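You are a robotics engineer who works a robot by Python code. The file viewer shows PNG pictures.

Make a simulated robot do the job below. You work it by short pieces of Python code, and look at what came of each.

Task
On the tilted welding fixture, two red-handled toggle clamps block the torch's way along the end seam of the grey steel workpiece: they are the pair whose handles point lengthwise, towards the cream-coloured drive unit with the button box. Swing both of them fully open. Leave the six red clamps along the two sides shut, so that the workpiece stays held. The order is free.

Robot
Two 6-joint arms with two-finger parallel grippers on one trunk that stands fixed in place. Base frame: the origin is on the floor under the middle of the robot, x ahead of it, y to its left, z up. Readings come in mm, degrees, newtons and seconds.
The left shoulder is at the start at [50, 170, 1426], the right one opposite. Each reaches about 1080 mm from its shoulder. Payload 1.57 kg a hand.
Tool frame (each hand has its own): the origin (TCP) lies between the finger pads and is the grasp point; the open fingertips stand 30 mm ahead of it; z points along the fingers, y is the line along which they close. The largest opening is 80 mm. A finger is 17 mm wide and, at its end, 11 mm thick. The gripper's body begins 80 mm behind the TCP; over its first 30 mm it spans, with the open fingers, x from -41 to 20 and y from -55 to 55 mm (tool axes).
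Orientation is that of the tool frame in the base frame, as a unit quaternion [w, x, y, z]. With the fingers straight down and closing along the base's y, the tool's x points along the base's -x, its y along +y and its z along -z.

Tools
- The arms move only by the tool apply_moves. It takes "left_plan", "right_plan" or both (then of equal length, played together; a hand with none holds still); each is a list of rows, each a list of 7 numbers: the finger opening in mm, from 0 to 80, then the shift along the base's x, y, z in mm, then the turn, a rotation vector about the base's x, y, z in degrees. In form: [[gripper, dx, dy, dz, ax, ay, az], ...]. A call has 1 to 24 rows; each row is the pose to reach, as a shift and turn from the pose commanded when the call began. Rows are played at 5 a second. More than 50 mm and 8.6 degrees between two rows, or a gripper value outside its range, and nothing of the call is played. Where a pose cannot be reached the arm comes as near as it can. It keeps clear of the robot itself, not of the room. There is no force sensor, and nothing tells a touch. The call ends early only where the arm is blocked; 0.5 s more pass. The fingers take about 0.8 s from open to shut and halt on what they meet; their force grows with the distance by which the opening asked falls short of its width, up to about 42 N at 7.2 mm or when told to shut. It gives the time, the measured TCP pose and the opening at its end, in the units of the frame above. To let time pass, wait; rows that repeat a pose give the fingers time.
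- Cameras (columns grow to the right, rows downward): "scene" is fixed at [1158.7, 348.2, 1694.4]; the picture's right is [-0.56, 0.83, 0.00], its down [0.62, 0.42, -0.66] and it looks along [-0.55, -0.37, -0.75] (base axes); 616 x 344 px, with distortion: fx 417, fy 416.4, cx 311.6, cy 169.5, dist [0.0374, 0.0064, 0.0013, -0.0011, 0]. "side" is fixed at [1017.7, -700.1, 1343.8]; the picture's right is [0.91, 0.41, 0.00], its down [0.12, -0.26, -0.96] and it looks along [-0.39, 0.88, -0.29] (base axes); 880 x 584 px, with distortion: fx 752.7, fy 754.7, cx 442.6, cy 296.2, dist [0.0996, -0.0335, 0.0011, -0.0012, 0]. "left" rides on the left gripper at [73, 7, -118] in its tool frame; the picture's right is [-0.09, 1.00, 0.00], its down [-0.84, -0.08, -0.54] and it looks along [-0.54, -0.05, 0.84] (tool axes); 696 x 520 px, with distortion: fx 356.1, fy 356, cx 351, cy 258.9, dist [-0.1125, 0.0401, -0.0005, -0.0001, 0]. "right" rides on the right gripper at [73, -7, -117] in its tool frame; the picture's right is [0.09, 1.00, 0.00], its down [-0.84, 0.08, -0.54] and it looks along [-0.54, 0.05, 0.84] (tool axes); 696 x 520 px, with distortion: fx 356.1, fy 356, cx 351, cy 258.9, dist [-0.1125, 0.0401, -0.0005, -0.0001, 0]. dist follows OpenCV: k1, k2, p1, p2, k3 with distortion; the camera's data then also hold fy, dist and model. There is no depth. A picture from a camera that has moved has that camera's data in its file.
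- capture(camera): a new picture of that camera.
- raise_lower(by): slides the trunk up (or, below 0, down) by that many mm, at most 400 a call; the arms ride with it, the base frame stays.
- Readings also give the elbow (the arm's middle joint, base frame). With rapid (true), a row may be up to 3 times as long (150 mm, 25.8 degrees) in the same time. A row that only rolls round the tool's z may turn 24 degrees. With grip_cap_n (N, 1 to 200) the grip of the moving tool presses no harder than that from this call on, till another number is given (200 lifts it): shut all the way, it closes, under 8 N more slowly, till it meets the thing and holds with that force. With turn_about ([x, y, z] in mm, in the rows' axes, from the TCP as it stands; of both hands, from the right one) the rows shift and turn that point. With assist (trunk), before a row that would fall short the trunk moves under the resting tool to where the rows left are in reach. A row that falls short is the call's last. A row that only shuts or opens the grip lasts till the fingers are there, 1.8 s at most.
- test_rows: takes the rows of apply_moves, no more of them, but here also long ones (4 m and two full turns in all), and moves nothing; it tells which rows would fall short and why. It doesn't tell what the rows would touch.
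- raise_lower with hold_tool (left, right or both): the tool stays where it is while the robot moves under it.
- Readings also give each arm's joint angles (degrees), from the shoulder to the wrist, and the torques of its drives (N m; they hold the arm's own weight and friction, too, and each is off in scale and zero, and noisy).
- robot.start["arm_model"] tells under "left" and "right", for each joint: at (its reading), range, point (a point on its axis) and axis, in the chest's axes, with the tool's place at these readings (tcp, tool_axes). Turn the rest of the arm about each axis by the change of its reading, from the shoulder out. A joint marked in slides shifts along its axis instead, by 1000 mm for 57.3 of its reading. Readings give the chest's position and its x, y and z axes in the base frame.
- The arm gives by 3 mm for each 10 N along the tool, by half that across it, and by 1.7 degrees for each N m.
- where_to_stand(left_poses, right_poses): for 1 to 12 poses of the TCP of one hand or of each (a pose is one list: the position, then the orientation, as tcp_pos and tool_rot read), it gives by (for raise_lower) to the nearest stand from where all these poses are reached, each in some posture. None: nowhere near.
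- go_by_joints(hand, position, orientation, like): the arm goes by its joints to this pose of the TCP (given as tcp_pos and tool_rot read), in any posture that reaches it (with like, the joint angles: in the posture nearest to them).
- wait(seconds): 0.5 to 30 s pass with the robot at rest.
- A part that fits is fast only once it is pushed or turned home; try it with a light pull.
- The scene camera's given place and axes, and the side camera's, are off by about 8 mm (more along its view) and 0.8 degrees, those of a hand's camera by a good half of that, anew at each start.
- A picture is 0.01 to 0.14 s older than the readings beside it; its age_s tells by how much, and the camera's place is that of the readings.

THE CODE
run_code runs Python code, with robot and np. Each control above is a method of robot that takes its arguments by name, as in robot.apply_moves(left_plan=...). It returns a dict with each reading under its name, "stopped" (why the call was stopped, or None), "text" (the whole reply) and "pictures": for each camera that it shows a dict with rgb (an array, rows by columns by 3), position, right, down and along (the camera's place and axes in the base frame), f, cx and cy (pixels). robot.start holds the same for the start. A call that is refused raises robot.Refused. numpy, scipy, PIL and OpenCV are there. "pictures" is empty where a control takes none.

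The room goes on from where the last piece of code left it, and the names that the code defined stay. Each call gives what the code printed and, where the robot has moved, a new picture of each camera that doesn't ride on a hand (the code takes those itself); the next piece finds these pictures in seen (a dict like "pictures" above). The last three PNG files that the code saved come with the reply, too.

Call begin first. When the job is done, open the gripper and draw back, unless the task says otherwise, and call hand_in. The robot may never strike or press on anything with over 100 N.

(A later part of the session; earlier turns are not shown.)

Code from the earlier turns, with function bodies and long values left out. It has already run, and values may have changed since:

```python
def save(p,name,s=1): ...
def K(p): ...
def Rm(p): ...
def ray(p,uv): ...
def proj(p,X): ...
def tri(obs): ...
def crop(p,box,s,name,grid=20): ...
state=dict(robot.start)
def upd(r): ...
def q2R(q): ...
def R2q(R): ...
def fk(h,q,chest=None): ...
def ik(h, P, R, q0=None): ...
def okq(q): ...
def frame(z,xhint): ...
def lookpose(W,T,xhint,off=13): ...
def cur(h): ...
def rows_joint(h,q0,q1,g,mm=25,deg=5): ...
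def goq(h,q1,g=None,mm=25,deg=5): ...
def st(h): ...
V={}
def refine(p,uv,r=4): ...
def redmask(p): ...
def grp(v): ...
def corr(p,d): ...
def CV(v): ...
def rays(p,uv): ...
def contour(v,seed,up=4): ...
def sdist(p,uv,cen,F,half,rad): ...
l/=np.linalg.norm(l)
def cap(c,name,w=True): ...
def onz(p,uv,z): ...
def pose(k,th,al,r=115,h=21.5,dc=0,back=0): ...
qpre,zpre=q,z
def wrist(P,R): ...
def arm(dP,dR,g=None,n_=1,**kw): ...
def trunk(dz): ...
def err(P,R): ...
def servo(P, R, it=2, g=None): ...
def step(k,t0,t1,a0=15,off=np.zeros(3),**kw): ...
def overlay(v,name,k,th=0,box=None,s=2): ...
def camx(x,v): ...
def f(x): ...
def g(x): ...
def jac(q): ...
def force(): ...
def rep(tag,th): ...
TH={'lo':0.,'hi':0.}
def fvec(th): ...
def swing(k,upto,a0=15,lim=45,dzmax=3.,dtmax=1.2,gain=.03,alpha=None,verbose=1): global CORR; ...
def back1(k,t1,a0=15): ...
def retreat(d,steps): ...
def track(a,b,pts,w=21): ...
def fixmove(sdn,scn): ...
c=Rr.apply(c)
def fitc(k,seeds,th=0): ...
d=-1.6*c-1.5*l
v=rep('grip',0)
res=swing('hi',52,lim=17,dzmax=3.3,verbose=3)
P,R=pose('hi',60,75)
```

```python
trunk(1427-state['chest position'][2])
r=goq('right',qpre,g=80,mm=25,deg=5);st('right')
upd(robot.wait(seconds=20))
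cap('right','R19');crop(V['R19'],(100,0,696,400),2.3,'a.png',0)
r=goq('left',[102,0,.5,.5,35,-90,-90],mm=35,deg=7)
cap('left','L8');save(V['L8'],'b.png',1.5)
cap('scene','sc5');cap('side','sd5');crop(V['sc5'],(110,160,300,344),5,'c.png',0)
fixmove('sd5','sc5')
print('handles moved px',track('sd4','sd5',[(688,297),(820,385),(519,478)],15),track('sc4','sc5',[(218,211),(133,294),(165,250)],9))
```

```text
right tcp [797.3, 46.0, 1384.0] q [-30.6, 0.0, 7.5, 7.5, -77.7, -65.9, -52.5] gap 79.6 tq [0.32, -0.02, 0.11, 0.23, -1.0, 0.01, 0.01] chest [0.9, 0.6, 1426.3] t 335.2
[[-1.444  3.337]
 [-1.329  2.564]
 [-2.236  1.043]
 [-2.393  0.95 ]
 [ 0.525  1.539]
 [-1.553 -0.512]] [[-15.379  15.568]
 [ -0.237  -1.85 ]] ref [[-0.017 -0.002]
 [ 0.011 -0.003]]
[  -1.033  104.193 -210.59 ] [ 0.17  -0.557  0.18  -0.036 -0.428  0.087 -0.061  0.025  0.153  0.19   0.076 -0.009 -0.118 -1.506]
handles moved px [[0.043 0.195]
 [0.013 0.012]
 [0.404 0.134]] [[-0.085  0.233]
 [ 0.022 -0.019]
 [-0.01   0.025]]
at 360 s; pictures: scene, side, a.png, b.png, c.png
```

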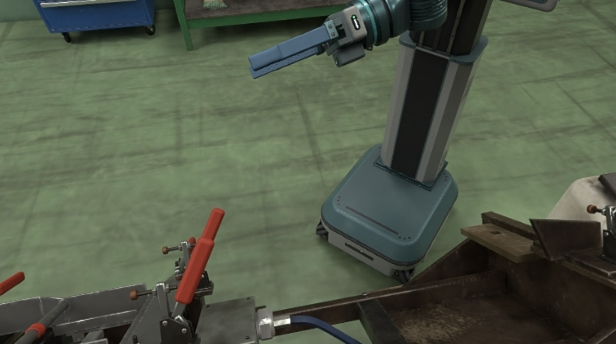

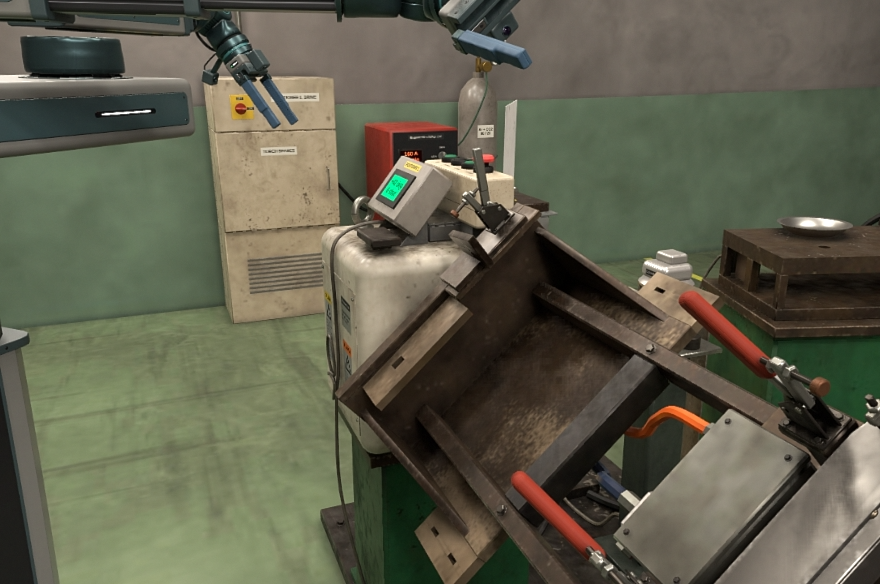

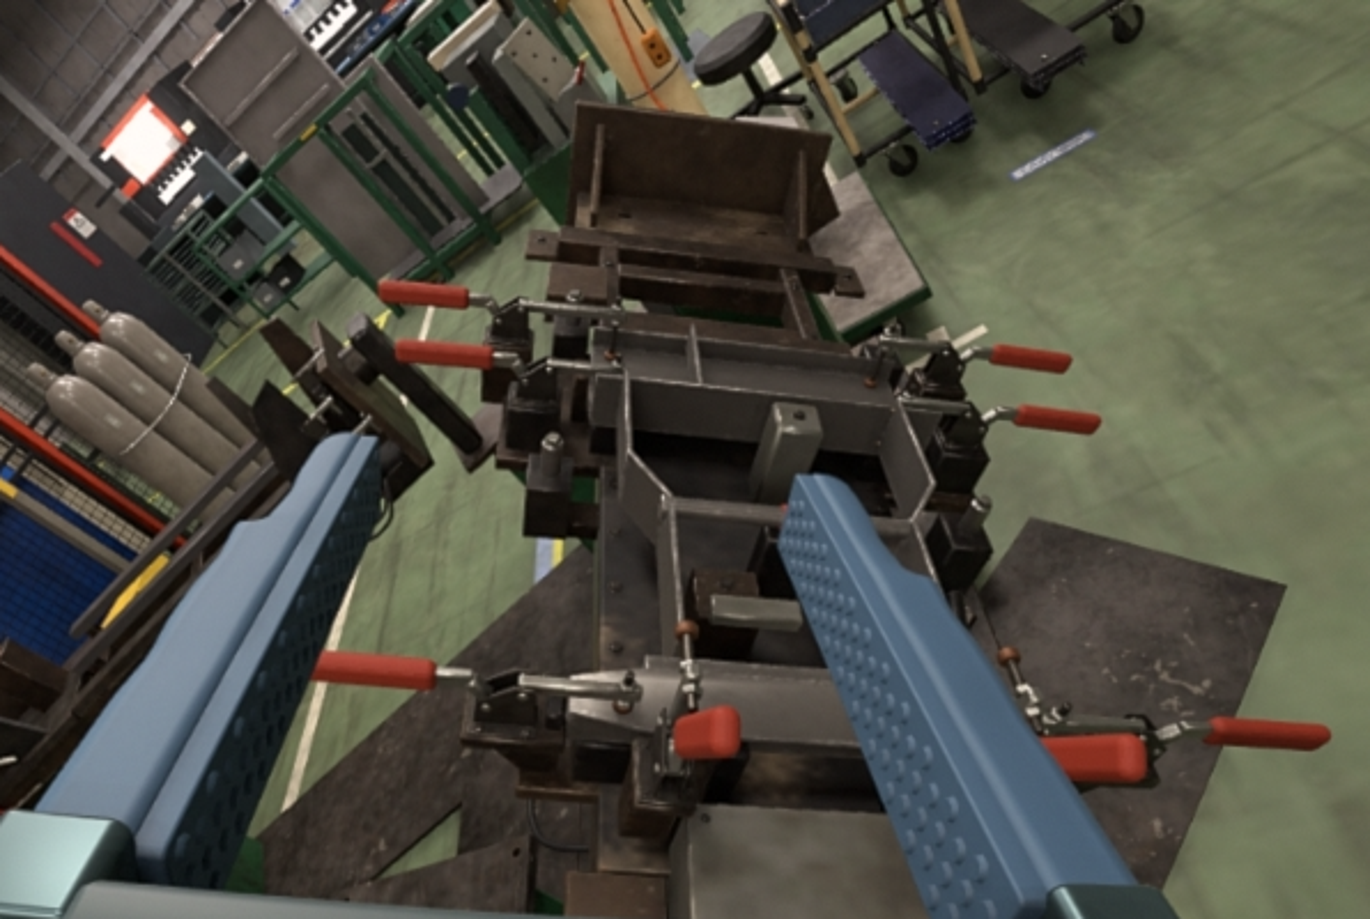

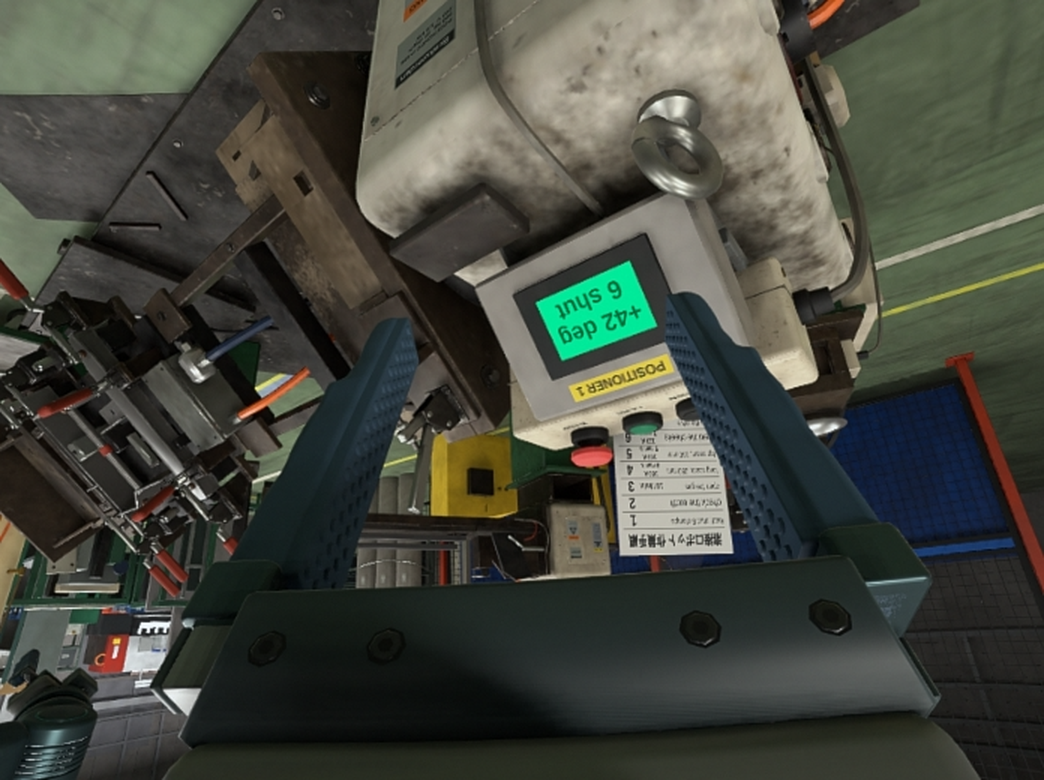

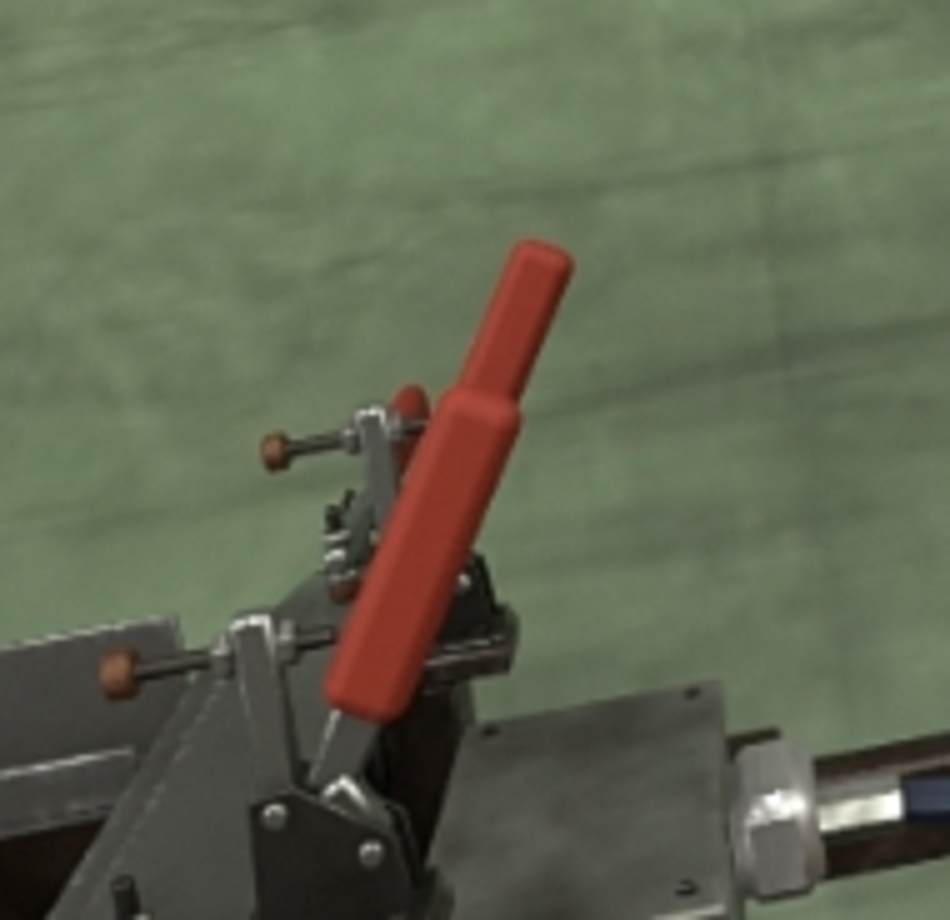

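Request:
hand_in()

```text
Handed in.
```

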